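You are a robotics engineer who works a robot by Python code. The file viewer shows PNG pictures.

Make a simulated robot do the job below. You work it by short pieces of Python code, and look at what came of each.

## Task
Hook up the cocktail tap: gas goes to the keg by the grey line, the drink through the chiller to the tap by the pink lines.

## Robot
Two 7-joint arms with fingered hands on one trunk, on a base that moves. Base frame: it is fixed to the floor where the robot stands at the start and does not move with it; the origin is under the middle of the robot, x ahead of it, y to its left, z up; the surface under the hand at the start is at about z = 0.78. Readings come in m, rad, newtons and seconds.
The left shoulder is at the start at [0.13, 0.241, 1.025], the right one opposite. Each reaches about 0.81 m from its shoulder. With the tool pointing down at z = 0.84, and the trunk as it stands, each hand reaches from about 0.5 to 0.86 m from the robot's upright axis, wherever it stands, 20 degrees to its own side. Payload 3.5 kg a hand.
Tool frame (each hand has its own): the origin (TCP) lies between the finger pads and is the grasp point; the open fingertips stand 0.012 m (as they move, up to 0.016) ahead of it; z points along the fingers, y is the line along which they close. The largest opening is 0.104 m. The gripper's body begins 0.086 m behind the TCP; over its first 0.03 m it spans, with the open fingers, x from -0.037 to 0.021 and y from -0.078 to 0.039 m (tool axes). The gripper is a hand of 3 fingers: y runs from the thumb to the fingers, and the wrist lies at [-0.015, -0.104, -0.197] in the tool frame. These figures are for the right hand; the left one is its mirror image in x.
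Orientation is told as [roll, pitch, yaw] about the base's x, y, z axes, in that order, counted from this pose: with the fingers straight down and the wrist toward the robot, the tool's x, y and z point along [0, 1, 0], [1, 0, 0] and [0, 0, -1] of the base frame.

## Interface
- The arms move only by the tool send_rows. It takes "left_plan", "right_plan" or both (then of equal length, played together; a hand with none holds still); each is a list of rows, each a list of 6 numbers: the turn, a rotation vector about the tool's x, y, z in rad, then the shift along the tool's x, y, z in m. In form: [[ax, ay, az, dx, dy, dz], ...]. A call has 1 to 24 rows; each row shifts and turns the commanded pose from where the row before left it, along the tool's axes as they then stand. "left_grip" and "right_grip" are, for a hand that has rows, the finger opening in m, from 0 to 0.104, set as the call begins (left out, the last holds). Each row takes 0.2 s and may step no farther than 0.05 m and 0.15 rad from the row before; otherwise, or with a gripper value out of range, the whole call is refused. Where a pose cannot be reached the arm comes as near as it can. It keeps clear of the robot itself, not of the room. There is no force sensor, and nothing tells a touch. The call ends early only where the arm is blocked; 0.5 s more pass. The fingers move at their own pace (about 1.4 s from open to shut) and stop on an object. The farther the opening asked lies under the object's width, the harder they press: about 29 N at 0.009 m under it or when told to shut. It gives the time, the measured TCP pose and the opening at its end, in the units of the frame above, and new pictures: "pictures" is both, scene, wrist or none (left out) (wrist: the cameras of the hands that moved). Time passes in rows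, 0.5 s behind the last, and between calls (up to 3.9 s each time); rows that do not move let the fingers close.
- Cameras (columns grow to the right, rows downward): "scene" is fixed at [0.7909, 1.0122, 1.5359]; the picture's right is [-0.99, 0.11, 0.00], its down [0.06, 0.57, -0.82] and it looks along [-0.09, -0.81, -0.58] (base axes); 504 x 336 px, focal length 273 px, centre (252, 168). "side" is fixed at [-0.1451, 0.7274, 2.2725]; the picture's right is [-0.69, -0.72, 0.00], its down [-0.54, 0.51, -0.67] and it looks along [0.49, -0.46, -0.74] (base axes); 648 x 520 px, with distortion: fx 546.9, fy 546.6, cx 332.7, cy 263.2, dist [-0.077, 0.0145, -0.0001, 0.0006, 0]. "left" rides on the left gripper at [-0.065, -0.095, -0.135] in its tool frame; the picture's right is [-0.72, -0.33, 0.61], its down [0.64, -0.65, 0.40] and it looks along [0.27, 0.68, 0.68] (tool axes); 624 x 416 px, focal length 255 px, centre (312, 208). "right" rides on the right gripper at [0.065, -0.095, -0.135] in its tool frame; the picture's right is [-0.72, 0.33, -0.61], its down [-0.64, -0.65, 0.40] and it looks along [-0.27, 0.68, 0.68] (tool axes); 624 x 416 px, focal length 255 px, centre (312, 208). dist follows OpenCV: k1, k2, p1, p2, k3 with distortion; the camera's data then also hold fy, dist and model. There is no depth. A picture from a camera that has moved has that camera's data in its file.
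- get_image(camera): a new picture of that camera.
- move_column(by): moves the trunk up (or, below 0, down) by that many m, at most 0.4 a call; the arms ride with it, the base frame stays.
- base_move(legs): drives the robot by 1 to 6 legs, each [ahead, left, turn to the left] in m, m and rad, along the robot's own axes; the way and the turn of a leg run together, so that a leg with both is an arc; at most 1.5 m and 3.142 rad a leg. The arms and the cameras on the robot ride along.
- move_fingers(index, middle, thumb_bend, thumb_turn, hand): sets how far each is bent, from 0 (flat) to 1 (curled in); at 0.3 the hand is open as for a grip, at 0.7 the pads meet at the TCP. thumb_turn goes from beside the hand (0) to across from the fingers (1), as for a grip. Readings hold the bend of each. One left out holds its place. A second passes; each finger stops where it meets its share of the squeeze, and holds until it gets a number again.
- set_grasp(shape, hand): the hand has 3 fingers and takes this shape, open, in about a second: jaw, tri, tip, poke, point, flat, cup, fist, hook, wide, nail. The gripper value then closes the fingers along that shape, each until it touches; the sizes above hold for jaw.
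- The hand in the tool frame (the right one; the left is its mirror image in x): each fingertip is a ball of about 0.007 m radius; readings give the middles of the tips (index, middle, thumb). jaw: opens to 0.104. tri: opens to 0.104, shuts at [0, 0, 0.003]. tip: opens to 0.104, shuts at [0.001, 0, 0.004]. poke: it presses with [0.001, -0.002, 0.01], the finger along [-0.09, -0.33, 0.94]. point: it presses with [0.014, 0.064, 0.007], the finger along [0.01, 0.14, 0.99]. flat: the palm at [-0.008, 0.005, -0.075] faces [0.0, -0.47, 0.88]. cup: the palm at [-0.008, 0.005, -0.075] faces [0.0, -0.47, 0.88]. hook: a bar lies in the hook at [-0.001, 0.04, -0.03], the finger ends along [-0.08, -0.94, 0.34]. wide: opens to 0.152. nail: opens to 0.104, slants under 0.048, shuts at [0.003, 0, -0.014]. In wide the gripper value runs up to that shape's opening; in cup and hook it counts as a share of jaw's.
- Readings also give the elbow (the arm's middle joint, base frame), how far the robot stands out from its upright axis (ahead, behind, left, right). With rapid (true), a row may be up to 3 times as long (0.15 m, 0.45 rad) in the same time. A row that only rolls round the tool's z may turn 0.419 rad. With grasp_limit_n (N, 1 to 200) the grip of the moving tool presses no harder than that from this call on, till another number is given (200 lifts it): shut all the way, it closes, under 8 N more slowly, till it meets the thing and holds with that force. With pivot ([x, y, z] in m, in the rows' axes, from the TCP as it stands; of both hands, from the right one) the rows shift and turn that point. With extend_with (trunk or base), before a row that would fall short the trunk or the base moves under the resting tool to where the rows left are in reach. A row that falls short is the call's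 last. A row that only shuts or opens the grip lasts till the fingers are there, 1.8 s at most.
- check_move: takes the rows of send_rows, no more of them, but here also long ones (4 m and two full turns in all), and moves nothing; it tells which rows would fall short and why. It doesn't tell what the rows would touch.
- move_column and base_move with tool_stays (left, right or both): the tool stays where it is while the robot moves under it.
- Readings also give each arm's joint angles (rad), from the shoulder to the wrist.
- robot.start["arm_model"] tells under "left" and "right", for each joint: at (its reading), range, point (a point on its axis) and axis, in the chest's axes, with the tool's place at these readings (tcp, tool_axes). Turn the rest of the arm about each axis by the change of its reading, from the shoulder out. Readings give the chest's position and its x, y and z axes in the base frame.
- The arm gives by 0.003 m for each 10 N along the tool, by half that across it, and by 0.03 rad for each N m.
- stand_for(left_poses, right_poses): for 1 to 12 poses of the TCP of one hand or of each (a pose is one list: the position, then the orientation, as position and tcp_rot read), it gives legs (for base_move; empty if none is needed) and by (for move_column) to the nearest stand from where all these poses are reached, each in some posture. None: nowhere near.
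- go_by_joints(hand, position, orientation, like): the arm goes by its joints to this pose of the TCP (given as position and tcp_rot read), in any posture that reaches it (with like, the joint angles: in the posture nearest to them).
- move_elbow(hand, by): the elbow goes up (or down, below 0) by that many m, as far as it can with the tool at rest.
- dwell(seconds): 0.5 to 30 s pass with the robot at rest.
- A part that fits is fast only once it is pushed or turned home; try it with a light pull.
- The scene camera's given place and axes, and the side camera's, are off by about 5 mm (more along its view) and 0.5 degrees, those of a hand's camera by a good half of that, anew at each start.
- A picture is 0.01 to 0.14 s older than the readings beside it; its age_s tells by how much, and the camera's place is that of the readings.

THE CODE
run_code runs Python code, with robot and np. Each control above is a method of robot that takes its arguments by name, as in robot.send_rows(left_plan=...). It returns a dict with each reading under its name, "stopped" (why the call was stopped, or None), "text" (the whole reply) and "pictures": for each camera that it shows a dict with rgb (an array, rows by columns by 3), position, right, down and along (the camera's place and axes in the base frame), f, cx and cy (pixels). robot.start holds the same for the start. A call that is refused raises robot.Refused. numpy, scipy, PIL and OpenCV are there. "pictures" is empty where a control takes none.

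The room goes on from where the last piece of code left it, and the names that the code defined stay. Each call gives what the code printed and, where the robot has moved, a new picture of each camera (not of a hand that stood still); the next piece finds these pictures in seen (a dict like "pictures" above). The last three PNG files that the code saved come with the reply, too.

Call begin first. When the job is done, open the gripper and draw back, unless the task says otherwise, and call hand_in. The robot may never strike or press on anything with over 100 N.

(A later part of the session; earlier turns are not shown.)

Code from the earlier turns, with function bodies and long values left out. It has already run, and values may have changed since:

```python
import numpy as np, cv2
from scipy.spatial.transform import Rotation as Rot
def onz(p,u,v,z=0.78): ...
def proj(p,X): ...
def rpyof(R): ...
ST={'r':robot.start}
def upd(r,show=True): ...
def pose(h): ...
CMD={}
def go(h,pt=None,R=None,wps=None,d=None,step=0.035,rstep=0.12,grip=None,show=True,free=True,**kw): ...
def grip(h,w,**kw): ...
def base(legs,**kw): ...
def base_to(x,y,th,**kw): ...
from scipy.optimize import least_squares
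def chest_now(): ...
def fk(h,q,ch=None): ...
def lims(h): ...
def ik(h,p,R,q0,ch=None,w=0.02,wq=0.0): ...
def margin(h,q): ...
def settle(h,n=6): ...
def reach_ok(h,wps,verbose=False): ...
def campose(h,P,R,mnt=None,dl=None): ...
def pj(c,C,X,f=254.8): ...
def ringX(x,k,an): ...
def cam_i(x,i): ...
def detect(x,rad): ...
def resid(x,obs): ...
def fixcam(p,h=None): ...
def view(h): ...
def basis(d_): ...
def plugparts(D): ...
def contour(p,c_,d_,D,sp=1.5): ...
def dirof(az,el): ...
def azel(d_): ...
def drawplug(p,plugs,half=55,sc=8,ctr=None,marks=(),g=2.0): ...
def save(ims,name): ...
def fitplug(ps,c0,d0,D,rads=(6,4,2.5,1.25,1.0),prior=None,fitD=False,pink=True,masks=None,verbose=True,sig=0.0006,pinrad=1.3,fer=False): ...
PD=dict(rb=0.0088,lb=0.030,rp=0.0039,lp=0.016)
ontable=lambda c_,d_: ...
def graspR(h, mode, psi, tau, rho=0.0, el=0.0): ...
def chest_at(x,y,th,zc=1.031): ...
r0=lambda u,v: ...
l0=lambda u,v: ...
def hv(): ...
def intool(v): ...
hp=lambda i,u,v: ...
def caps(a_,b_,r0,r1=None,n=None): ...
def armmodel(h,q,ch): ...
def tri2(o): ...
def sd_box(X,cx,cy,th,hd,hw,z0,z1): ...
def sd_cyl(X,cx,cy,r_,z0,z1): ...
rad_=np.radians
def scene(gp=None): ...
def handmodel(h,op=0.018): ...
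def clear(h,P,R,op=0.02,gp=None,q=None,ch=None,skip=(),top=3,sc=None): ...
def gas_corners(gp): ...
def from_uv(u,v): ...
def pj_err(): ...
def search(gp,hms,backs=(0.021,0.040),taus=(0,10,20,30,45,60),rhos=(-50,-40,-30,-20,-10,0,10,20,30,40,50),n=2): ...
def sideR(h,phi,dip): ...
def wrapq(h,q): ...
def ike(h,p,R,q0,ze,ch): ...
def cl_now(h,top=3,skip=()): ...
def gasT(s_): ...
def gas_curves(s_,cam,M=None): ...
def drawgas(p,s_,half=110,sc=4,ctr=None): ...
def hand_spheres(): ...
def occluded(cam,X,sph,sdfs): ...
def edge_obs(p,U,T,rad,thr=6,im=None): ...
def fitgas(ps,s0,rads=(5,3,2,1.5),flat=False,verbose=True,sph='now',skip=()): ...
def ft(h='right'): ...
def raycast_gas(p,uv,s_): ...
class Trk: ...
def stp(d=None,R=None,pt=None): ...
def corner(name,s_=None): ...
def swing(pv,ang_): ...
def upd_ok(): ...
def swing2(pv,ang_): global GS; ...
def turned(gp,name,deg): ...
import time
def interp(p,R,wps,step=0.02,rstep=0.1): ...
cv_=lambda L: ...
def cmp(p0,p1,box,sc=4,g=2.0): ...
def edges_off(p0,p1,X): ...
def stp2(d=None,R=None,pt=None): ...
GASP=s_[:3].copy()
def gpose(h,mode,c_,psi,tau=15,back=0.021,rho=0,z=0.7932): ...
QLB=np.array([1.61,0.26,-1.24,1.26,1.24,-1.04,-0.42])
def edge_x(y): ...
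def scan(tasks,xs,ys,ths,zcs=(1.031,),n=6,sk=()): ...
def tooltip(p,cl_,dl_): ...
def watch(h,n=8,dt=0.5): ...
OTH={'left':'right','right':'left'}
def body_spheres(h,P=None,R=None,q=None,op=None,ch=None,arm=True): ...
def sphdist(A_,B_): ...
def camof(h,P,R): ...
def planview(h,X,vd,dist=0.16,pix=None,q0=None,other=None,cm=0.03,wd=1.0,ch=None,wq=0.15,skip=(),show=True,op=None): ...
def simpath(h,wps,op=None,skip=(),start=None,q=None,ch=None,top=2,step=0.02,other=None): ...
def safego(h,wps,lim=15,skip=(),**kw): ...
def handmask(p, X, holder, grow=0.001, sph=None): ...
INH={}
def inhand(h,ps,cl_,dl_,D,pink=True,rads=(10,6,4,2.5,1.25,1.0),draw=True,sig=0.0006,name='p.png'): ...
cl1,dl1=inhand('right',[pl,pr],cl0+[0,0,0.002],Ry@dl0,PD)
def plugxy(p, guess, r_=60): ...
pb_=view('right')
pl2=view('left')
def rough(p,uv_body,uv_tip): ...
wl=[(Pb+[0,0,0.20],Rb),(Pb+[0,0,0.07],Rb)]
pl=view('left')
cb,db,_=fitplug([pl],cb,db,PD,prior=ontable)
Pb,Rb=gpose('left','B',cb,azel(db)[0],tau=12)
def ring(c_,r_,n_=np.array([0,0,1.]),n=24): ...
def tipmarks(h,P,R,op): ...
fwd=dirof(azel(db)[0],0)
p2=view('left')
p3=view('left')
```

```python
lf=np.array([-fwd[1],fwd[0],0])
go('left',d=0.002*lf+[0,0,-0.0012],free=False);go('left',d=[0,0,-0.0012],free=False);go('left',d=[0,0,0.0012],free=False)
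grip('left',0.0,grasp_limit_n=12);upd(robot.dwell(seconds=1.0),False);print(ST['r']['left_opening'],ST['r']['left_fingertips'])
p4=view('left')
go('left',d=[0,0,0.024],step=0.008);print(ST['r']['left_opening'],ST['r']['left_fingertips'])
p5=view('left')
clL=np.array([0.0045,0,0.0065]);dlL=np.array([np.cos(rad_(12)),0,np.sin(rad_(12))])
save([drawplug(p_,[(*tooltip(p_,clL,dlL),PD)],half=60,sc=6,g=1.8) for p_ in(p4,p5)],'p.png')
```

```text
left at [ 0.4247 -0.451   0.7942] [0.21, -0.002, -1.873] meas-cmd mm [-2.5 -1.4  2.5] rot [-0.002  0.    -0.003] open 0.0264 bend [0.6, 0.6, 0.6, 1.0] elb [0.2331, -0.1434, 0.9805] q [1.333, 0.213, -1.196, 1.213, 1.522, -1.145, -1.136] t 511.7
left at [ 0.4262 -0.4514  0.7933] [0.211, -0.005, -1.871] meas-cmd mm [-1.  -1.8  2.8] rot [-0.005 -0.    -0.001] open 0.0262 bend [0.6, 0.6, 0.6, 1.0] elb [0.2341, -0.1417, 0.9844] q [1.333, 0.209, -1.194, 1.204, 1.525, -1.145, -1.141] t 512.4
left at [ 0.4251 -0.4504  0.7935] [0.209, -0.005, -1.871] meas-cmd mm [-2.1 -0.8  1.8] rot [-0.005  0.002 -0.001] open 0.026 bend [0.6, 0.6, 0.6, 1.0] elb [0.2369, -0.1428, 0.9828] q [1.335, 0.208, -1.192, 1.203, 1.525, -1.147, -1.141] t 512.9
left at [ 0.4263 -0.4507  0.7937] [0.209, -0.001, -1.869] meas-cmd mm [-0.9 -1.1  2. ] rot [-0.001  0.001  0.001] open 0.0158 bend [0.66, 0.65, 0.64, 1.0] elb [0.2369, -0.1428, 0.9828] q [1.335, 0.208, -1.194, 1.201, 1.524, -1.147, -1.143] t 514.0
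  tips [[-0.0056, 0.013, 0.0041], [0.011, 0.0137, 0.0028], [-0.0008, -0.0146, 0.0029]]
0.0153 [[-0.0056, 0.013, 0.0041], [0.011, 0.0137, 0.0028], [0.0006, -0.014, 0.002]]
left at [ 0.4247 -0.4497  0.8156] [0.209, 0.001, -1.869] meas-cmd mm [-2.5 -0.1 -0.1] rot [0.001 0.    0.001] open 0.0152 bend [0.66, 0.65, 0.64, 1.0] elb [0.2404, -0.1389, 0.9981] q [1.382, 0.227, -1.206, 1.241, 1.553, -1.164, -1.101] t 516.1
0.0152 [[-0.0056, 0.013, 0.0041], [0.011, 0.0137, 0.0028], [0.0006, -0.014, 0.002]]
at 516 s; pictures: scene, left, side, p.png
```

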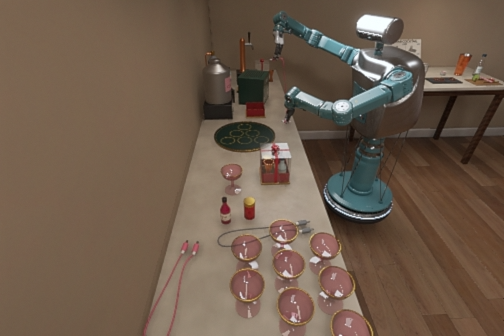

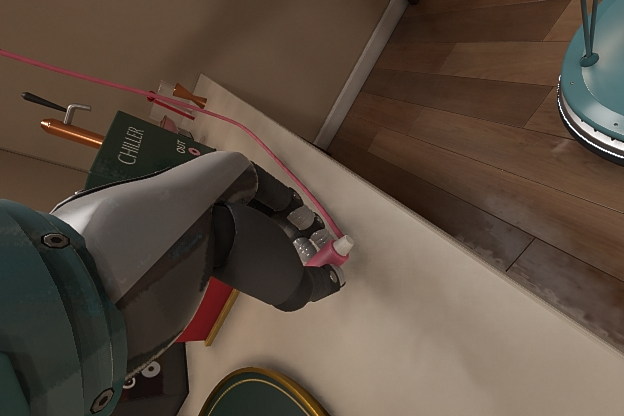

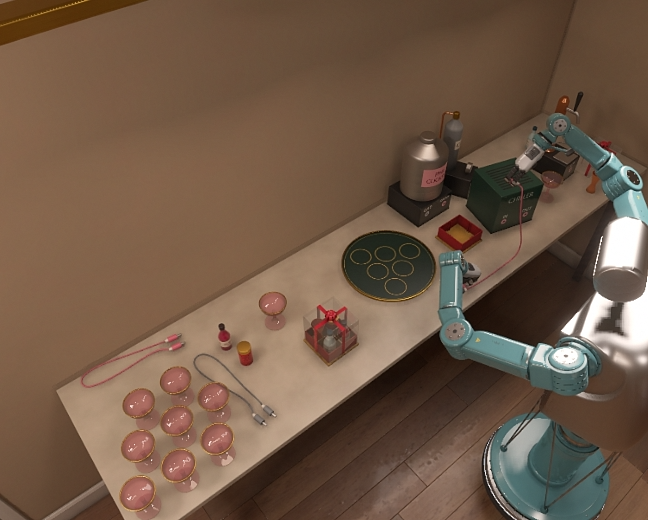

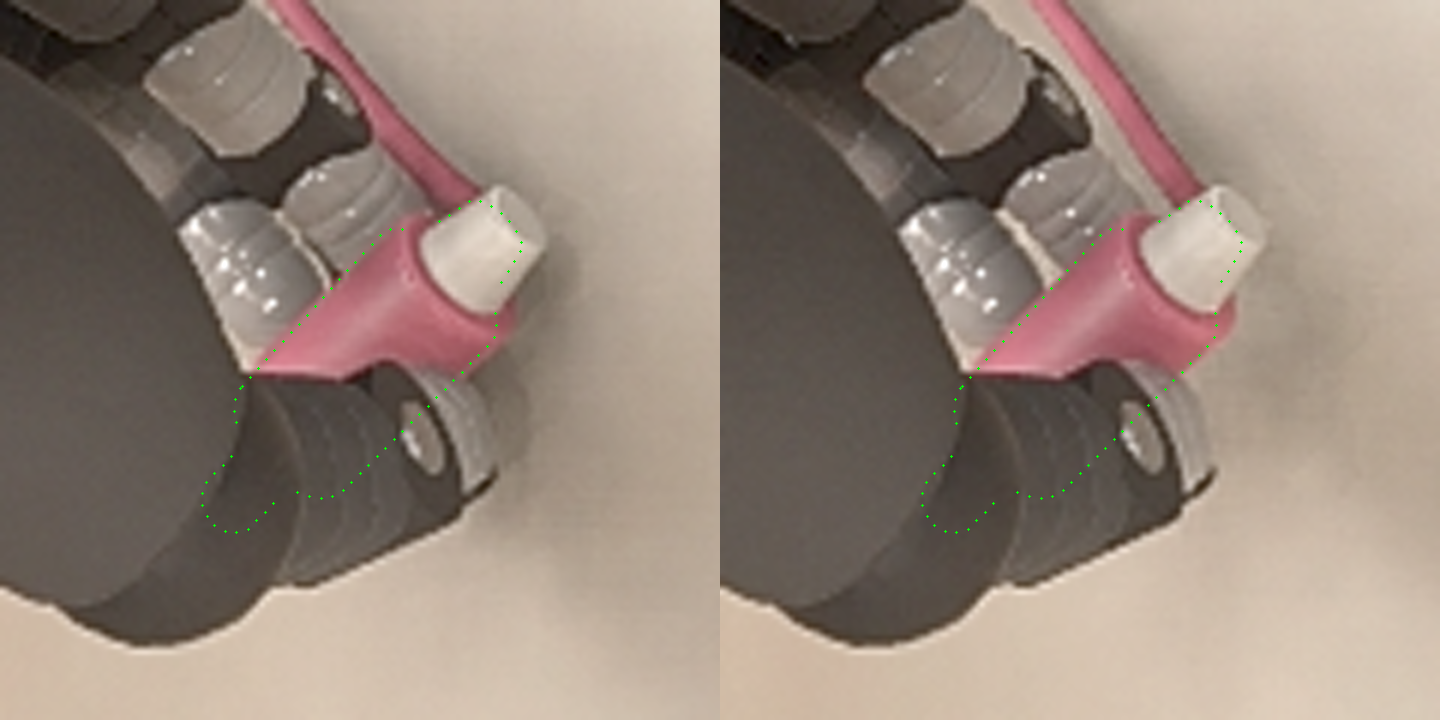

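```python
safego('left',[(np.array([0.43,-0.43,1.0]),CMD['left'][1]),(np.array([0.45,-0.40,1.13]),CMD['left'][1])],step=0.02,skip=('table',))
pl=view('left')
P_,R_=pose('left');print(ST['r']['left_opening'])
SOCK=dict(kGAS=(np.array([0.742,-0.630,0.830]),rad_(-4.2)),DRINK=(np.array([0.735,-0.726,0.830]),rad_(-4.2)),IN=(np.array([0.510,-0.812,0.830]),rad_(-20.2)),OUT=(np.array([0.475,-0.910,0.830]),rad_(-20.2)),TAP=(np.array([0.498,-1.307,0.830]),rad_(-2.3)),GAS=(np.r_[gas_corners(GASP)['S'],0.830],GASP[2]))
def insR(dl_,psi,rho=0.0,el=0.0):
    x_=dl_/np.linalg.norm(dl_);z_=-(np.array([0,0,1.])-x_*x_[2]);z_/=np.linalg.norm(z_);Rl=np.array([x_,np.cross(z_,x_),z_])
    return Rot.from_euler('z',psi).as_matrix()@Rot.from_euler('y',-el).as_matrix()@Rot.from_euler('x',-rad_(rho)).as_matrix()@Rl
def inspose(h,name,gap,rho=0.0):
    # gap: pin tip before the face (negative: inside)
    cl_,dl_,D=INH[h];S_,psi=SOCK[name];R=insR(dl_,psi,rho);return S_-dirof(psi,0)*gap-R@(cl_+0.031*dl_),R
INH['left']=(np.array([0.0028,0,0.0062]),dlL,PD)
for h,nm in(('left','OUT'),('right','TAP')):
    for rho in(-30,-15,0,15,30):
        print(h,nm,rho,[clear(h,*inspose(h,nm,g_,rho),0.014,top=2) for g_ in(-0.016,0.02)])
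save(drawplug(pl,[(*tooltip(pl,*INH['left'][:2]),PD)],half=60,sc=6,g=1.8),'p.png')
```

```text
seg 0 ikerr 0.0000 margin 0.58 q [ 1.7   0.24 -1.08  1.25  1.73 -1.43 -0.95] [(97.7, 'tray', 'thumb'), (147.2, 'redbox', 'middle')] other 198
 seg 1 ikerr 0.0001 margin 0.34 q [ 2.    0.14 -1.02  0.84  1.85 -1.67 -1.07] [(229.7, 'tray', 'thumb'), (244.4, 'redbox', 'middle'), (323.6, 'gift', 'elbow')] other 195
left at [ 0.4455 -0.4011  1.1303] [0.209, -0.001, -1.869] meas-cmd mm [-4.5 -1.1  0.3] rot [-0.001  0.001  0.001] open 0.0152 bend [0.66, 0.65, 0.64, 1.0] elb [0.2527, -0.1607, 1.1803] q [1.981, 0.14, -0.984, 0.88, 1.819, -1.677, -1.047] t 520.0
0.0152
left OUT -30 [[(0.3, 'chiller', 'middle'), (36.3, 'table', 'index')], [(36.3, 'chiller', 'middle'), (36.3, 'table', 'index')]]
left OUT -15 [[(0.3, 'chiller', 'middle'), (39.7, 'table', 'index')], [(36.3, 'chiller', 'middle'), (39.7, 'table', 'index')]]
left OUT 0 [[(0.3, 'chiller', 'middle'), (43.3, 'table', 'index')], [(35.8, 'chiller', 'flange'), (43.3, 'table', 'index')]]
left OUT 15 [[(-1.1, 'chiller', 'flange'), (41.3, 'table', 'thumb')], [(34.9, 'chiller', 'flange'), (41.3, 'table', 'thumb')]]
left OUT 30 [[(-1.1, 'chiller', 'flange'), (37.7, 'table', 'thumb')], [(34.9, 'chiller', 'flange'), (37.7, 'table', 'thumb')]]
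right TAP -30 [[(-38.4, 'lid', 'flange'), (4.1, 'tapstand', 'middle')], [(-37.7, 'lid', 'heel'), (9.1, 'jigger', 'index')]]
right TAP -15 [[(-15.0, 'lid', 'heel'), (4.1, 'tapstand', 'middle')], [(-16.0, 'lid', 'heel'), (11.8, 'jigger', 'index')]]
right TAP 0 [[(4.1, 'tapstand', 'middle'), (15.8, 'lid', 'flange')], [(14.0, 'jigger', 'thumb'), (15.4, 'lid', 'heel')]]
right TAP 15 [[(4.1, 'tapstand', 'middle'), (37.2, 'jigger', 'thumb')], [(10.8, 'jigger', 'thumb'), (40.1, 'tapstand', 'middle')]]
right TAP 30 [[(4.1, 'tapstand', 'middle'), (37.1, 'table', 'index')], [(10.0, 'jigger', 'thumb'), (37.1, 'table', 'index')]]
at 520 s; pictures: scene, left, side, p.png
```

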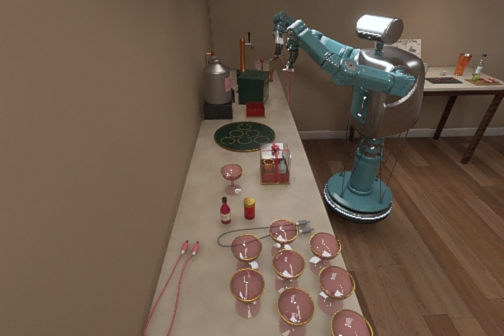

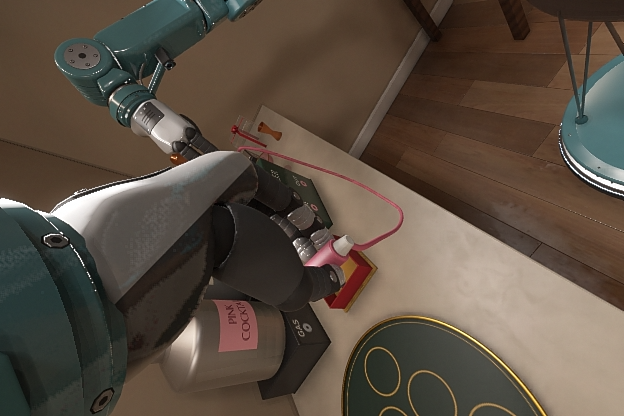

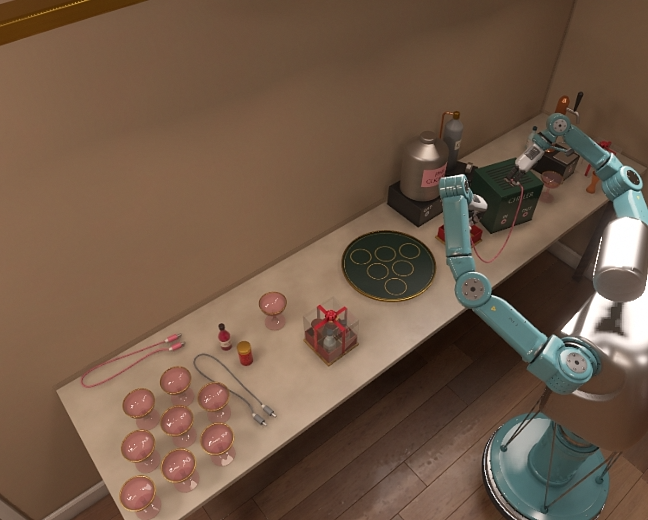

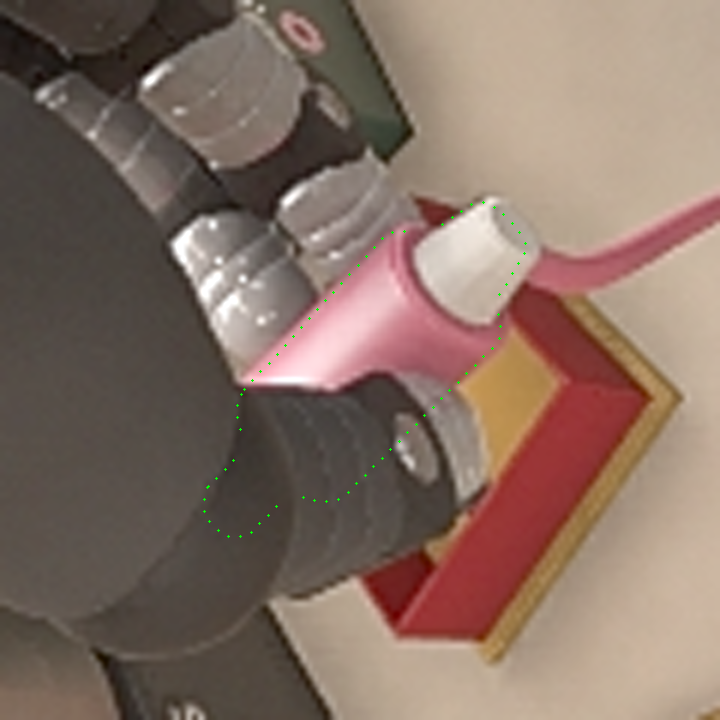

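```python
Pi,Ri=inspose('left','OUT',0.008,-10)
o=scan([('left',Pi,Ri,QLB),('left',Pi+[-0.05,0.02,0.2],Ri,QLB)],(-0.2,-0.15,-0.1),(-0.9,-0.8,-0.7,-0.6),(-0.6,-0.45,-0.3,-0.15),(1.1,),n=8)
So,psi=SOCK['OUT'];Xo=So-dirof(psi,0)*0.008
for bs in [(-0.15,-0.8,-0.3),(-0.15,-0.8,-0.45),(-0.1,-0.75,-0.45)]:
    ch=chest_at(*bs,1.1);ql,e_,_=ik('left',Pi,Ri,QLB,ch);O_=body_spheres('left',Pi,Ri,ql,0.014,ch);print(bs,np.round(ql,2),margin('left',ql).min())
    for az_,el_ in((45,-15),(50,-55)):
        planview('right',Xo,dirof(rad_(az_),rad_(el_)),0.17,q0=np.array([1.6,0.8,-1.2,1.6,1.5,-1.1,0.0]),other=O_,ch=ch,cm=0.04)
```

```text
(0.65, (-0.1, -0.8, -0.15, 1.1), [[1.56, 0.29, -1.39, 1.47, 1.47, -1.17, -0.74], [2.01, 0.36, -1.33, 1.63, 1.83, -1.36, -0.53]])
(0.65, (-0.1, -0.7, -0.45, 1.1), [[1.55, 0.47, -1.36, 1.57, 1.37, -1.15, -0.5], [2.02, 0.5, -1.35, 1.7, 1.74, -1.36, -0.31]])
(0.65, (-0.1, -0.6, -0.6, 1.1), [[1.56, 0.39, -1.34, 1.39, 1.33, -1.15, -0.45], [2.03, 0.42, -1.38, 1.53, 1.68, -1.36, -0.26]])
(0.64, (-0.1, -0.8, -0.3, 1.1), [[1.53, 0.54, -1.36, 1.68, 1.44, -1.16, -0.62], [2.01, 0.59, -1.32, 1.81, 1.83, -1.37, -0.43]])
(0.63, (-0.15, -0.7, -0.45, 1.1), [[1.55, 0.43, -1.31, 1.35, 1.43, -1.17, -0.7], [2.0, 0.49, -1.35, 1.52, 1.76, -1.38, -0.48]])
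(0.63, (-0.15, -0.6, -0.6, 1.1), [[1.56, 0.35, -1.29, 1.16, 1.39, -1.16, -0.66], [2.0, 0.41, -1.36, 1.35, 1.69, -1.38, -0.44]])
(0.63, (-0.1, -0.7, -0.6, 1.1), [[1.51, 0.73, -1.32, 1.77, 1.34, -1.15, -0.4], [2.04, 0.74, -1.35, 1.88, 1.75, -1.38, -0.22]])
(0.61, (-0.15, -0.8, -0.3, 1.1), [[1.54, 0.48, -1.32, 1.44, 1.5, -1.19, -0.82], [1.99, 0.56, -1.33, 1.61, 1.84, -1.4, -0.6]])
(-0.15, -0.8, -0.3) [ 1.54  0.48 -1.32  1.44  1.5  -1.19 -0.82] 0.818767013719758
view right P [ 0.464 -1.015  0.863] rpy [ 0.28 -0.62  0.25] q [ 1.2   0.58 -1.16  1.6   0.75 -0.35  0.58] pix [170. 212.] dist 0.229 az/el [ 37. -25.] cost 1.50 [(34.2, 'chiller', 'index'), (35.3, 'glass1', 'middle')] other 65
view right P [ 0.468 -1.021  0.869] rpy [ 0.22 -0.32  0.36] q [ 1.42  0.5  -1.22  1.43  1.24 -0.68  0.22] pix [180. 192.] dist 0.239 az/el [ 44. -38.] cost 2.38 [(32.5, 'chiller', 'index'), (34.9, 'glass1', 'middle')] other 72
(-0.15, -0.8, -0.45) [ 1.49  0.75 -1.28  1.65  1.49 -1.17 -0.72] 0.8387422566041947
view right P [ 0.461 -1.014  0.863] rpy [ 0.3  -0.65  0.24] q [ 1.33  0.37 -1.34  1.39  0.94 -0.22  0.43] pix [172. 215.] dist 0.231 az/el [ 36. -23.] cost 1.49 [(35.1, 'chiller', 'index'), (35.4, 'glass1', 'middle')] other 63
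view right P [ 0.463 -1.015  0.873] rpy [ 0.36 -0.42  0.12] q [ 1.5   0.33 -1.43  1.39  0.96 -0.45  0.71] pix [164. 226.] dist 0.234 az/el [ 37. -36.] cost 2.09 [(34.0, 'glass1', 'middle'), (34.3, 'chiller', 'index')] other 63
(-0.1, -0.75, -0.45) [ 1.52  0.63 -1.34  1.73  1.38 -1.15 -0.5 ] 0.7803555532857851
view right P [ 0.467 -1.015  0.865] rpy [ 0.34 -0.6   0.21] q [ 1.3   0.57 -1.29  1.57  1.11 -0.28  0.32] pix [166. 220.] dist 0.229 az/el [ 38. -27.] cost 1.59 [(33.7, 'chiller', 'index'), (33.7, 'glass1', 'middle')] other 66
view right P [ 0.41  -0.986  0.831] rpy [ 0.69  0.15 -0.3 ] q [ 1.46  0.56 -1.46  1.7   1.08 -0.75  1.35] pix [211. 195.] dist 0.228 az/el [ 34. -44.] cost 1.96 [(29.1, 'glass1', 'middle'), (32.7, 'table', 'middle')] other 36
at 520 s; pictures: none, as the robot has not moved
```

```python
def planview2(h,X,vd,dist=0.2,other=None,ch=None,q0=None,cm=0.04,zmin=None,xmax=None,wd=1.0,pixs=None,n=2,wq=0.12,los=None,op=None):
    ch=ch or chest_now();L=lims(h);mid=L.mean(1);half=(L[:,1]-L[:,0])/2
    q0=np.array(ST['r'][h+'_joint angles'] if q0 is None else q0);X=np.array(X,float);vd=np.array(vd,float)/np.linalg.norm(vd)
    O_=(body_spheres(OTH[h]) if other is None else other);O2=O_[::2]
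    sc={k:v for k,v in scene().items() if v(X[None])[0]<0.45}
    op=max(0,ST['r'][h+'_opening']) if op is None else op
    Hs=np.concatenate(list(handmodel(h,op).values()))[::2];out=[];los=[X] if los is None else los
    for pix in pixs or [(173,220),(120,320),(110,120),(230,90),(380,80)]:
        pix=np.array(pix,float)
        if h=='left': pix[0]=623-pix[0]
        def f(q):
            P,R,_=fk(h,q,ch);cam=camof(h,P,R);d_=X-cam['position'];n_=np.linalg.norm(d_);d_=d_/n_
            want=cam['along']+cam['right']*(pix[0]-311.5)/254.8+cam['down']*(pix[1]-207.5)/254.8;want/=np.linalg.norm(want)
            Sx=np.concatenate([np.c_[P+Hs[:,:3]@R.T,Hs[:,3]]]+[v[::2] for v in armmodel(h,q,ch).values()])
            ds=np.min([f_(Sx[:,:3]) for f_ in sc.values()],0)-Sx[:,3];do=sphdist(Sx,O2).min(1)
            return np.r_[(d_-want)*6,(n_-dist)*12,(d_-vd)*3*wd,0.8*((q-mid)/half)**5,wq*(q-q0),np.sqrt((np.maximum(0,cm-ds)**2).sum()+1e-12)*50,np.sqrt((np.maximum(0,cm-do)**2).sum()+1e-12)*50,max(0,(zmin or 0)-P[2])*30,max(0,P[0]-(xmax or 9))*30]
        so=least_squares(f,np.clip(q0,L[:,0]+.01,L[:,1]-.01),bounds=(L[:,0],L[:,1]),max_nfev=40);q=so.x
        P,R,_=fk(h,q,ch);cam=camof(h,P,R);own=body_spheres(h,P,R,q,op,ch,arm=False);own=own[np.linalg.norm(own[:,:3]-cam['position'],axis=1)>0.06]
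        occ=occluded(cam['position'],np.array(los),np.r_[O_,own],[(v,-0.001) for v in sc.values()])
        out.append((so.cost+2*occ.mean(),P,R,q,cam,occ))
    out.sort(key=lambda o:o[0])
    for c_,P,R,q,cam,occ in out[:n]:
        d_=X-cam['position']
        print('view',h,'P',np.round(P,3),'rpy',np.round(rpyof(R),2),'q',np.round(q,2),'pix',np.round(proj(cam,X)),'dist %.3f'%np.linalg.norm(d_),'az/el',np.round(np.degrees(azel(d_/np.linalg.norm(d_)))),'cost %.2f'%c_,'occ',occ.astype(int),clear(h,P,R,op,q=q,ch=ch,top=2),'other %.0f'%(1000*sphdist(body_spheres(h,P,R,q,op,ch),O_).min()))
    return [o[1:4] for o in out]
def losof(name,gap):
    S_,psi=SOCK[name];e_=dirof(psi,0);return np.array([S_-0.001*e_,S_-e_*gap,S_-e_*(gap+0.012)])
t0=time.time()
for bs in [(-0.15,-0.8,-0.3),(-0.12,-0.85,-0.15)]:
    ch=chest_at(*bs,1.1);ql,e_,_=ik('left',Pi,Ri,QLB,ch);O_=body_spheres('left',Pi,Ri,ql,0.014,ch);print(bs,np.round(ql,2),margin('left',ql).min())
    for az_,el_ in((45,-20),(50,-60)):
        planview2('right',Xo,dirof(rad_(az_),rad_(el_)),0.2,q0=np.array([1.7,0.8,-1.2,1.6,1.6,-1.2,-0.3]),other=O_,ch=ch,los=losof('OUT',0.008),zmin=0.93,n=3)
print(time.time()-t0)
```

```text
(-0.15, -0.8, -0.3) [ 1.54  0.48 -1.32  1.44  1.5  -1.19 -0.82] 0.818767013719758
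view right P [ 0.449 -1.018  0.922] rpy [-0.52 -0.78  1.14] q [ 1.03  0.56 -0.81  1.62  1.69 -0.45 -1.09] pix [157. 217.] dist 0.266 az/el [ 44. -19.] cost 1.07 occ [0 0 1] [(38.3, 'chiller', 'index'), (51.7, 'glass1', 'thumb')] other 57
view right P [ 0.503 -1.05   0.934] rpy [-0.48 -0.46  0.86] q [ 1.46  0.54 -1.2   1.51  1.02 -0.56 -0.21] pix [104. 116.] dist 0.253 az/el [ 50. -34.] cost 1.20 occ [0 0 1] [(36.7, 'chiller', 'index'), (38.0, 'glass1', 'thumb')] other 107
view right P [ 0.468 -1.017  0.925] rpy [ 0.45 -1.09  0.26] q [ 1.33  0.63 -1.46  1.44  0.99  0.43  0.43] pix [106. 325.] dist 0.242 az/el [ 43. -19.] cost 1.54 occ [0 1 1] [(37.8, 'chiller', 'index'), (47.0, 'glass1', 'thumb')] other 75
view right P [ 0.523 -0.942  1.018] rpy [-0.89  0.03  1.47] q [ 1.76  0.23 -1.28  1.28  1.35 -0.8  -1.04] pix [ 87. 108.] dist 0.270 az/el [ 50. -57.] cost 0.45 occ [0 0 0] [(36.5, 'chiller', 'index'), (171.2, 'glass1', 'thumb')] other 38
view right P [ 0.492 -1.026  0.923] rpy [ 0.42 -0.18 -0.26] q [ 1.44  0.4  -1.09  1.51  0.74 -1.05  1.09] pix [107. 325.] dist 0.253 az/el [ 43. -61.] cost 0.95 occ [0 0 1] [(38.6, 'chiller', 'index'), (40.7, 'glass1', 'middle')] other 83
view right P [ 0.459 -1.023  0.919] rpy [0.24 0.07 0.01] q [ 1.71  0.37 -1.35  1.32  1.25 -1.14  0.74] pix [162. 220.] dist 0.271 az/el [ 43. -62.] cost 1.14 occ [0 0 1] [(39.0, 'chiller', 'index'), (42.3, 'glass1', 'middle')] other 73
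(-0.12, -0.85, -0.15) [ 1.55  0.42 -1.35  1.5   1.52 -1.19 -0.84] 0.8154914376589266
view right P [ 0.408 -0.971  0.966] rpy [-1.02 -0.83  1.86] q [ 0.67  0.53 -0.43  1.92  1.95 -0.67 -1.66] pix [104. 325.] dist 0.264 az/el [ 45. -17.] cost 1.05 occ [0 0 1] [(38.4, 'chiller', 'middle'), (110.6, 'table', 'camera')] other 37
view right P [ 0.497 -1.062  0.929] rpy [-0.57 -0.02  1.12] q [ 1.6   0.68 -1.27  1.72  1.13 -0.97 -0.39] pix [224.  84.] dist 0.286 az/el [ 56. -38.] cost 1.14 occ [0 0 0] [(36.8, 'glass1', 'thumb'), (37.6, 'chiller', 'middle')] other 94
view right P [ 0.525 -1.06   0.932] rpy [-0.31 -0.34  0.9 ] q [ 1.53  0.7  -1.22  1.6   1.25 -0.71 -0.22] pix [113. 116.] dist 0.273 az/el [ 62. -39.] cost 1.18 occ [0 0 0] [(36.0, 'glass1', 'thumb'), (37.6, 'chiller', 'index')] other 132
view right P [ 0.522 -1.064  0.932] rpy [-0.2  -0.17  0.68] q [ 1.62  0.62 -1.25  1.54  1.17 -0.97  0.05] pix [101. 118.] dist 0.273 az/el [ 61. -48.] cost 0.66 occ [0 0 0] [(37.5, 'chiller', 'index'), (37.5, 'glass1', 'thumb')] other 141
view right P [ 0.495 -0.916  1.017] rpy [-0.27 -0.41  1.32] q [ 1.58  0.39 -1.02  1.44  1.61 -0.95 -0.62] pix [ 90. 330.] dist 0.293 az/el [ 49. -59.] cost 0.73 occ [0 0 0] [(35.4, 'chiller', 'thumb'), (177.6, 'jigger', 'elbow')] other 37
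view right P [ 0.46  -1.023  0.919] rpy [0.24 0.07 0.01] q [ 1.71  0.61 -1.37  1.7   1.16 -1.21  1.05] pix [162. 220.] dist 0.272 az/el [ 43. -62.] cost 1.15 occ [0 0 1] [(38.9, 'chiller', 'index'), (42.2, 'glass1', 'middle')] other 73
14.254767656326294
at 520 s; pictures: none, as the robot has not moved
```

```python
def plugnow(h):
    P,R=pose(h);cl_,dl_,D=INH[h];return P+R@cl_,R@dl_
c_,d_=plugnow('left');X_=c_+0.015*d_
V1=planview2('right',X_,dirof(rad_(90),rad_(-12)),0.14,los=[c_+0.031*d_,c_+0.016*d_],n=4,cm=0.045)
```

```text
view right P [ 0.57  -0.405  1.146] rpy [-0.77 -0.43  1.82] q [ 1.79  0.23 -0.93  0.91  1.9  -0.98 -1.39] pix [230.  90.] dist 0.140 az/el [ 90. -12.] cost 0.02 occ [0 0] [(245.2, 'chiller', 'forearm'), (269.3, 'keg', 'wrist')] other 45
view right P [ 0.585 -0.426  1.108] rpy [ 0.16 -0.71  1.02] q [ 1.67  0.19 -0.76  0.76  1.84 -0.98 -0.76] pix [110. 120.] dist 0.140 az/el [ 90. -12.] cost 0.02 occ [0 0] [(200.8, 'chiller', 'forearm'), (212.7, 'keg', 'wrist')] other 89
view right P [ 0.563 -0.405  1.114] rpy [ 1.26 -0.53  0.27] q [ 1.4   0.17 -0.53  0.95  1.91 -0.82 -0.12] pix [120. 320.] dist 0.140 az/el [ 90. -12.] cost 0.03 occ [0 0] [(152.5, 'chiller', 'forearm'), (191.1, 'table', 'elbow')] other 77
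view right P [ 0.534 -0.387  1.163] rpy [-0.32 -0.91  1.75] q [ 1.72  0.04 -0.5   0.57  2.   -1.27 -1.33] pix [172. 219.] dist 0.142 az/el [ 88. -12.] cost 0.04 occ [0 0] [(213.3, 'keg', 'wrist'), (221.4, 'chiller', 'forearm')] other 45
at 520 s; pictures: none, as the robot has not moved
```

```python
def totool(p,P,R):
    q_=dict(p);q_.update(position=R.T@(p['position']-P),right=R.T@p['right'],down=R.T@p['down'],along=R.T@p['along']);return q_
def grab(holder,cam):
    p_=view(cam);P,R=pose(holder);c_=P+R@INH[holder][0];m=handmask(p_,c_,holder,grow=0.0005)
    if cam==holder: P,R=p_['P'],p_['R']
    q_=totool(p_,P,R);q_['mask']=m;return q_
def calib(h,qs,pink=True,rads=(10,6,4,2.5,1.25,1.0),sig=0.0007,name='p.png',fer=True,store=True):
    cl_,dl_,D=INH[h]
    cl_,dl_,_=fitplug(qs,cl_,dl_,D,rads=rads,masks=[q_['mask'] for q_ in qs],pink=pink,sig=sig,fer=fer)
    print('in hand c',np.round(cl_*1000,1),'d',np.round(dl_,3),'tau %.1f'%np.degrees(np.arcsin(dl_[2])),'tip',np.round((cl_+0.031*dl_)*1000,1))
    ims=[]
    for p_,o_ in zip(qs,fitplug.off):
        q_=dict(p_);q_['rgb']=np.where(p_['mask'][...,None],p_['rgb']*np.array([1,1,1.3]),p_['rgb']).clip(0,255).astype(np.uint8)
        ims.append(drawplug(q_,[(cl_+o_,dl_,D)],half=64,sc=4,g=1.5,ctr=cl_+0.005*dl_))
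    save(ims,name)
    if store: INH[h]=(cl_,dl_,D)
    return cl_,dl_
Pv,Rv,qv=V1[1]
if safego('right',[(Pv+[-0.02,-0.12,0.02],Rv),(Pv,Rv)],lim=30):
    q1=grab('left','right');q0_=grab('left','left')
    c_,d_=plugnow('left');P_,R_=CMD['left'];Rr=Rot.from_rotvec(-d_*rad_(35)).as_matrix()
    if safego('left',[(c_+Rr@(P_-c_),Rr@R_)],lim=25,step=0.02,rstep=0.08):
        q2=grab('left','right')
        calib('left',[q1,q2,q0_])
```

```text
seg 0 ikerr 0.0000 margin 0.49 q [ 1.81  0.55 -1.16  0.89  2.37 -1.   -0.88] [(167.2, 'chiller', 'thumb'), (205.8, 'keg', 'middle')] other 140
 seg 1 ikerr 0.0000 margin 0.51 q [ 1.79  0.28 -1.17  0.76  2.27 -0.85 -0.85] [(192.8, 'chiller', 'wrist'), (208.7, 'keg', 'flange')] other 89
right at [ 0.5856 -0.4273  1.1089] [0.152, -0.708, 1.024] meas-cmd mm [ 0.8 -1.   0.8] rot [-0.001 -0.002  0.003] open 0.0101 bend [0.66, 0.67, 0.66, 1.0] elb [0.2604, -0.7127, 1.1222] q [1.815, 0.271, -1.216, 0.735, 2.337, -0.843, -0.887] t 523.0
 seg 0 ikerr 0.0000 margin 0.36 q [ 1.66  0.29 -0.72  1.01  2.08 -1.46 -1.09] [(267.0, 'gift', 'forearm'), (269.0, 'table', 'elbow'), (329.8, 'tray', 'thumb')] other 94
left at [ 0.449  -0.3986  1.1312] [0.211, -0.611, -1.867] meas-cmd mm [-0.4 -0.7  3.3] rot [-0.    -0.001  0.003] open 0.0152 bend [0.66, 0.65, 0.64, 1.0] elb [0.2566, -0.1138, 1.0912] q [1.658, 0.274, -0.689, 1.007, 2.051, -1.471, -1.082] t 526.1
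plug c [0.0023 0.0014 0.0062] az/el deg [ 3.7 12.3] n [(36, 43), (60, 49), (22, 0)] med px 0.22  [[0.8, 1.4, -0.8], [0.2, -0.5, 1.2], [-1.0, -0.9, -0.4]]
in hand c [2.3 1.4 6.2] d [0.975 0.063 0.213] tau 12.3 tip [32.5  3.3 12.9]
at 526 s; pictures: scene, right, left, side, p.png
```

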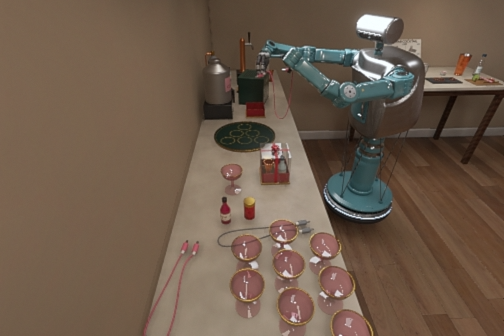

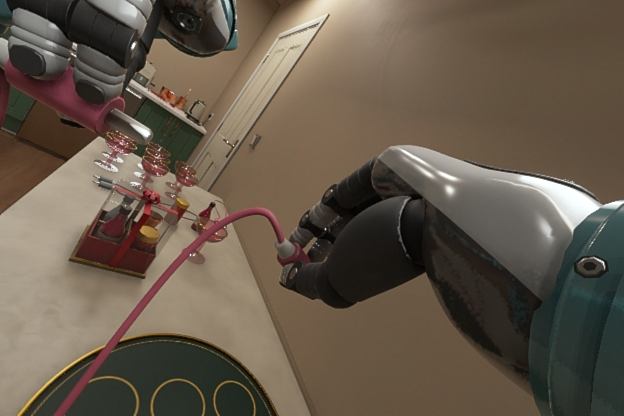

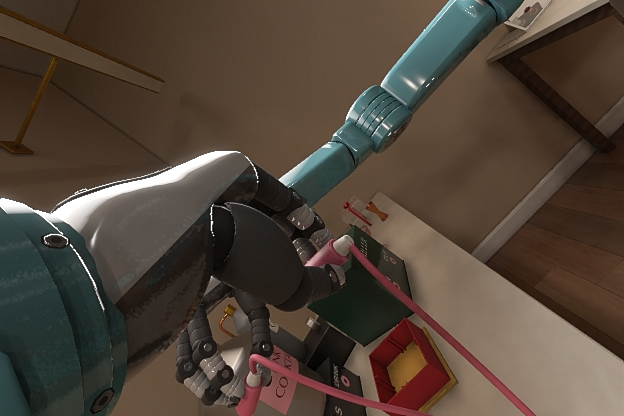

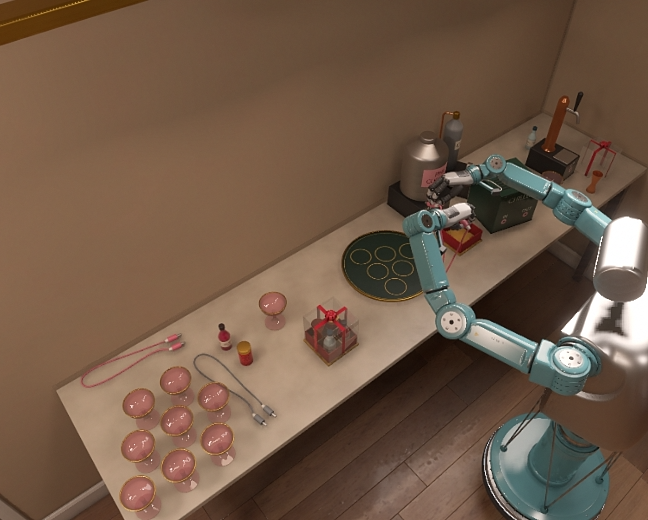

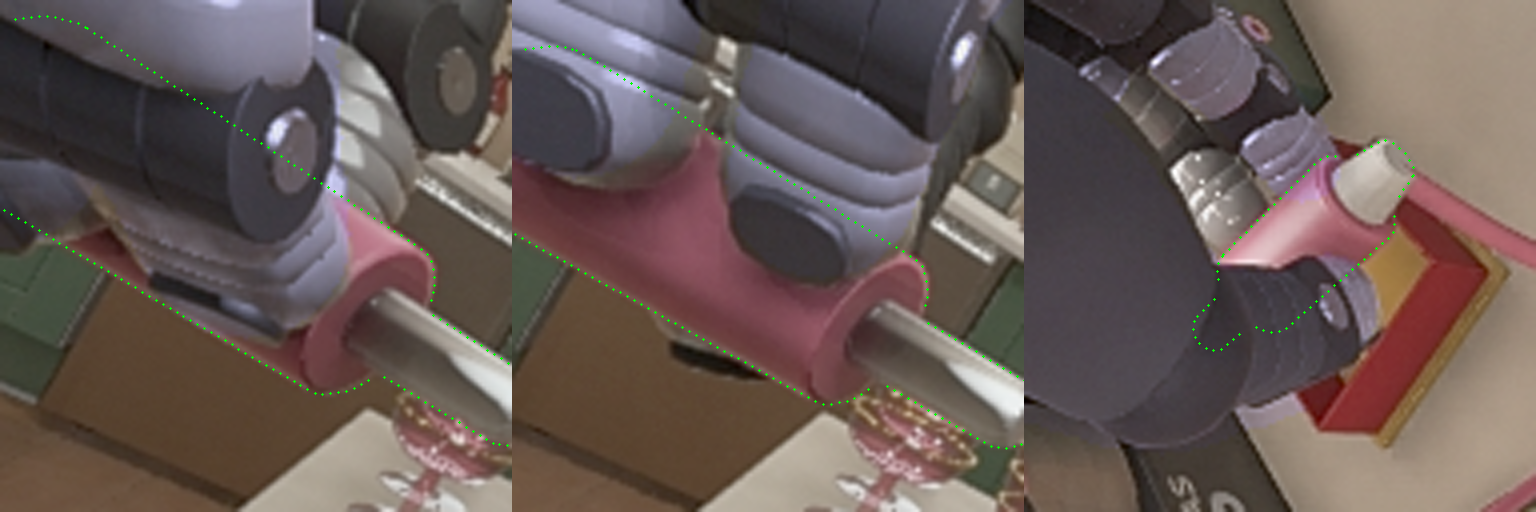

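```python
pr_=view('right');pl_=view('left')
save([drawplug(p_,[(*tooltip(p_,cl1,dl1),PD)],half=45,sc=6,g=1.8) for p_ in(pb_,pr_)]+[drawplug(pl_,[(*plugnow('right'),PD)],half=45,sc=6,g=1.8)],'p.png');print(ST['r']['right_opening'],ST['r']['right_fingertips'])
```

```text
0.0101 [[0.0065, 0.0117, 0.0043], [-0.0108, 0.0116, 0.0048], [0.0005, -0.0141, 0.0029]]
at 526 s; pictures: p.png
```

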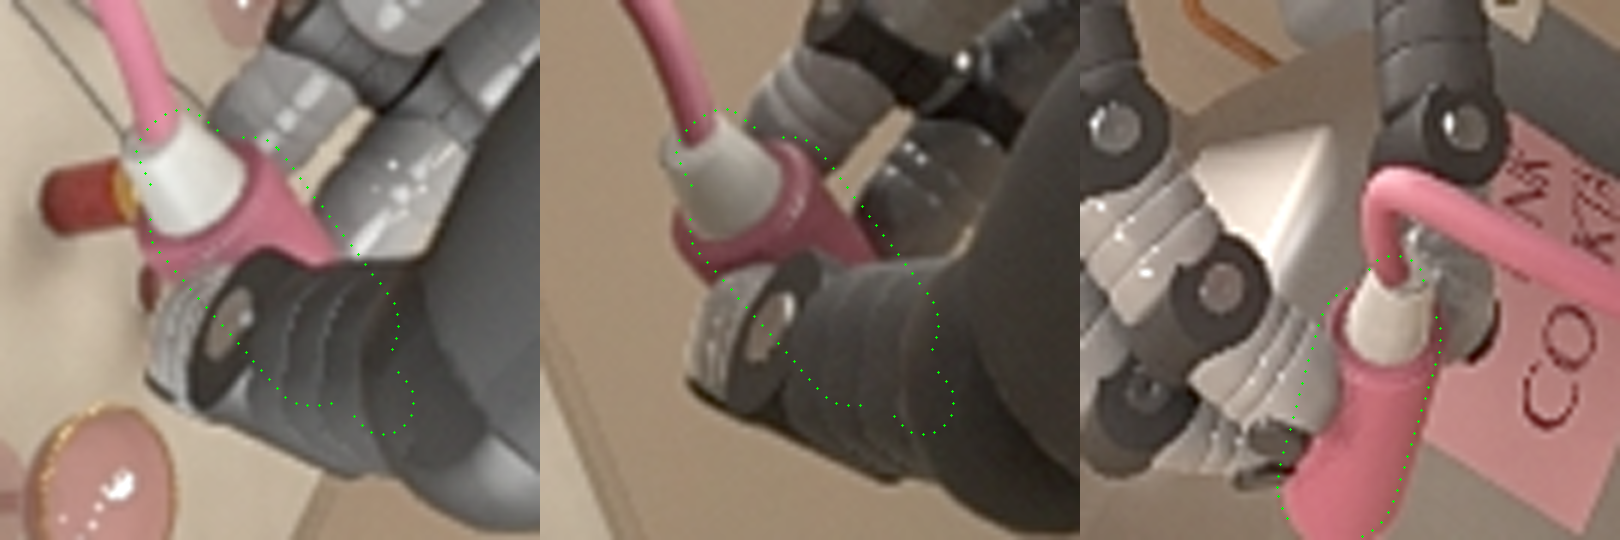

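```python
INH['left']=(np.array([0.0015,0.0006,0.0060]),INH['left'][1],PD)
Rl_=insR(INH['left'][1],rad_(-10),-10);Rr_=insR(INH['right'][1],rad_(25),10)
safego('right',[(Pv+[-0.02,-0.12,0.02],Rv),(np.array([0.47,-0.70,1.17]),Rr_)],lim=30,step=0.025)
safego('left',[(np.array([0.44,-0.38,1.17]),Rl_)],step=0.02)
base([[0,0,-0.3]]);base_to(-0.15,-0.8,-0.3)
```

```text
seg 0 ikerr 0.0001 margin 0.53 q [ 1.79  0.55 -1.12  0.89  2.34 -1.   -0.87] [(192.9, 'chiller', 'wrist'), (205.8, 'keg', 'middle')] other 108
 seg 1 ikerr 0.0001 margin 0.12 q [ 2.2   0.57 -1.28  0.72  2.01 -1.89 -1.68] [(205.7, 'chiller', 'thumb'), (208.2, 'keg', 'middle')] other 147
right at [ 0.47   -0.7007  1.1707] [-0.38, 0.152, 1.953] meas-cmd mm [ 0.  -0.7  0.7] rot [ 0.001  0.004 -0.003] open 0.0083 bend [0.65, 0.66, 0.67, 1.0] elb [0.2067, -0.7973, 1.2249] q [2.222, 0.569, -1.333, 0.709, 2.051, -1.88, -1.688] t 529.8
 seg 0 ikerr 0.0000 margin 0.28 q [ 2.13  0.14 -1.08  0.9   1.76 -1.72 -0.86] [(276.2, 'gift', 'elbow'), (282.6, 'table', 'elbow'), (367.1, 'tray', 'index')] other 216
left at [ 0.4399 -0.3801  1.1706] [0.225, 0.167, -1.68] meas-cmd mm [-0.1 -0.1  0.6] rot [ 0.007 -0.     0.001] open 0.0141 bend [0.66, 0.65, 0.65, 1.0] elb [0.2419, -0.1661, 1.2164] q [2.119, 0.127, -1.037, 0.878, 1.717, -1.749, -0.867] t 532.2
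t 534.0 stopped None base [-0.1342, -0.4234, -0.29] trunk [-0.203, 0.551]
  left [0.4281, -0.5476, 1.1708] [0.226, 0.161, -1.976] open 0.0147 elb [0.3038, -0.2852, 1.2161] q [2.114, 0.134, -1.033, 0.892, 1.719, -1.745, -0.862]
  right [0.3616, -0.8646, 1.1718] [-0.377, 0.155, 1.658] open 0.0096 elb [0.0817, -0.8835, 1.2272] q [2.222, 0.569, -1.333, 0.71, 2.049, -1.88, -1.684]
t 537.3 stopped None base [-0.1505, -0.805, -0.295] trunk [-0.203, 0.551]
  left [0.4116, -0.9342, 1.1707] [0.227, 0.161, -1.983] open 0.0141 elb [0.29, -0.667, 1.2145] q [2.114, 0.134, -1.033, 0.892, 1.719, -1.745, -0.862]
  right [0.3449, -1.2503, 1.17] [-0.377, 0.155, 1.652] open 0.0096 elb [0.0618, -1.2671, 1.2263] q [2.222, 0.569, -1.333, 0.71, 2.049, -1.88, -1.684]
at 537 s; pictures: scene, right, left, side
```

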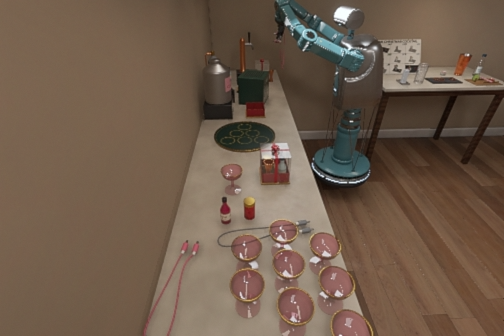

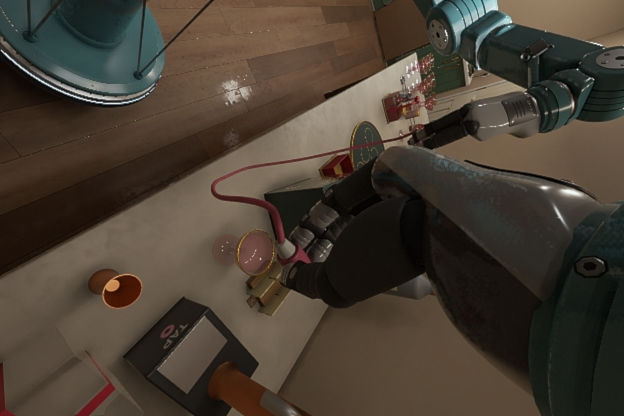

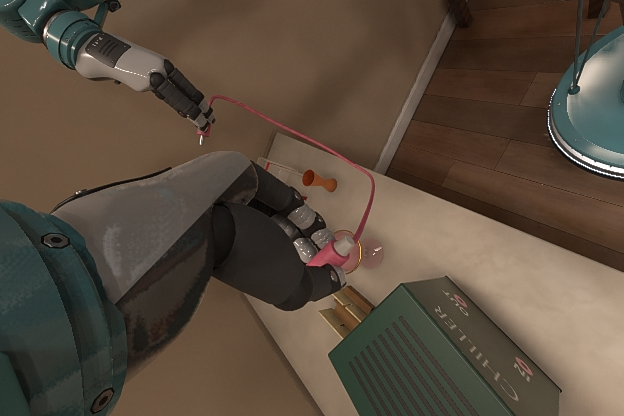

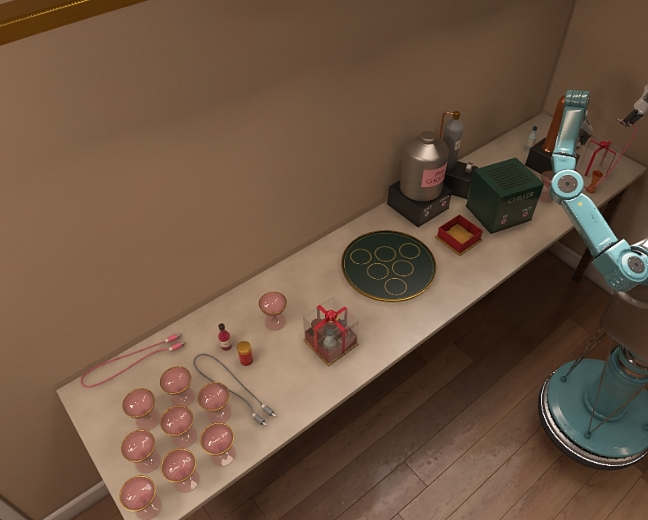

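```python
So,psi=SOCK['OUT'];eo=dirof(psi,0);no=np.array([-eo[1],eo[0],0])
Pi,Ri=inspose('left','OUT',0.008,-10)
offs=[-0.03*eo+[0,0,0.12],-0.012*eo-0.04*no+[0,0,0.06],-0.02*eo+[0,0,0.05],-0.02*eo+0.07*no+[0,0,0.03]]
for o_ in offs: print(np.round(proj(camof('left',Pi+o_,Ri),So)))
safego('right',[(np.array([0.39,-1.15,1.10]),insR(INH['right'][1],rad_(-15),10))],step=0.02)
VO=[]
for o_ in offs[:3]:
    if not safego('left',[(Pi+o_,Ri)],step=0.02): break
    VO.append(view('left'))
save([drawplug(p_,[],half=30,sc=8,ctr=So,marks=[ring(So,0.012,eo)],g=1.8) for p_ in VO],'p.png')
```

```text
[357. 294.]
[354. 332.]
[322. 296.]
[281. 237.]
 seg 0 ikerr 0.0001 margin 0.22 q [ 2.1   0.62 -1.41  1.28  1.89 -1.39 -0.98] [(167.0, 'tower', 'middle'), (210.5, 'glass1', 'index'), (261.7, 'lid', 'thumb')] other 109
right at [ 0.3881 -1.1473  1.0994] [-0.384, 0.158, 1.257] meas-cmd mm [-1.9  2.7 -0.6] rot [-0.004  0.    -0.   ] open 0.0096 bend [0.65, 0.66, 0.66, 1.0] elb [0.0637, -1.2816, 1.192] q [2.091, 0.62, -1.396, 1.297, 1.876, -1.389, -0.96] t 539.4
 seg 0 ikerr 0.0001 margin 0.30 q [ 1.65  0.54 -1.18  1.62  1.54 -1.37 -0.6 ] [(50.7, 'chiller', 'middle'), (161.1, 'table', 'index'), (190.8, 'glass1', 'middle')] other 109
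left at [ 0.4047 -0.8848  0.958 ] [0.225, 0.162, -1.861] meas-cmd mm [-2.8  0.9  2.5] rot [ 0.002  0.    -0.002] open 0.0141 bend [0.66, 0.65, 0.64, 1.0] elb [0.3095, -0.5611, 1.0703] q [1.621, 0.522, -1.122, 1.627, 1.513, -1.419, -0.6] t 543.0
 seg 0 ikerr 0.0000 margin 0.62 q [ 1.54  0.4  -1.2   1.51  1.41 -1.3  -0.63] [(34.4, 'chiller', 'middle'), (101.1, 'table', 'index')] other 175
left at [ 0.4111 -0.928   0.8956] [0.225, 0.163, -1.861] meas-cmd mm [0.5 1.4 0.1] rot [ 0.003 -0.    -0.002] open 0.0141 bend [0.66, 0.65, 0.64, 1.0] elb [0.3122, -0.5946, 1.0451] q [1.548, 0.403, -1.211, 1.499, 1.415, -1.295, -0.632] t 544.3
 seg 0 ikerr 0.0000 margin 0.72 q [ 1.51  0.52 -1.2   1.59  1.44 -1.28 -0.67] [(36.7, 'chiller', 'middle'), (91.1, 'table', 'index')] other 190
left at [ 0.4175 -0.891   0.8857] [0.224, 0.16, -1.861] meas-cmd mm [ 0.6 -1.9  0.2] rot [ 0.     0.002 -0.001] open 0.0141 bend [0.66, 0.65, 0.64, 1.0] elb [0.3033, -0.5627, 1.0362] q [1.504, 0.515, -1.189, 1.578, 1.431, -1.29, -0.674] t 545.5
at 546 s; pictures: scene, right, left, side, p.png
```

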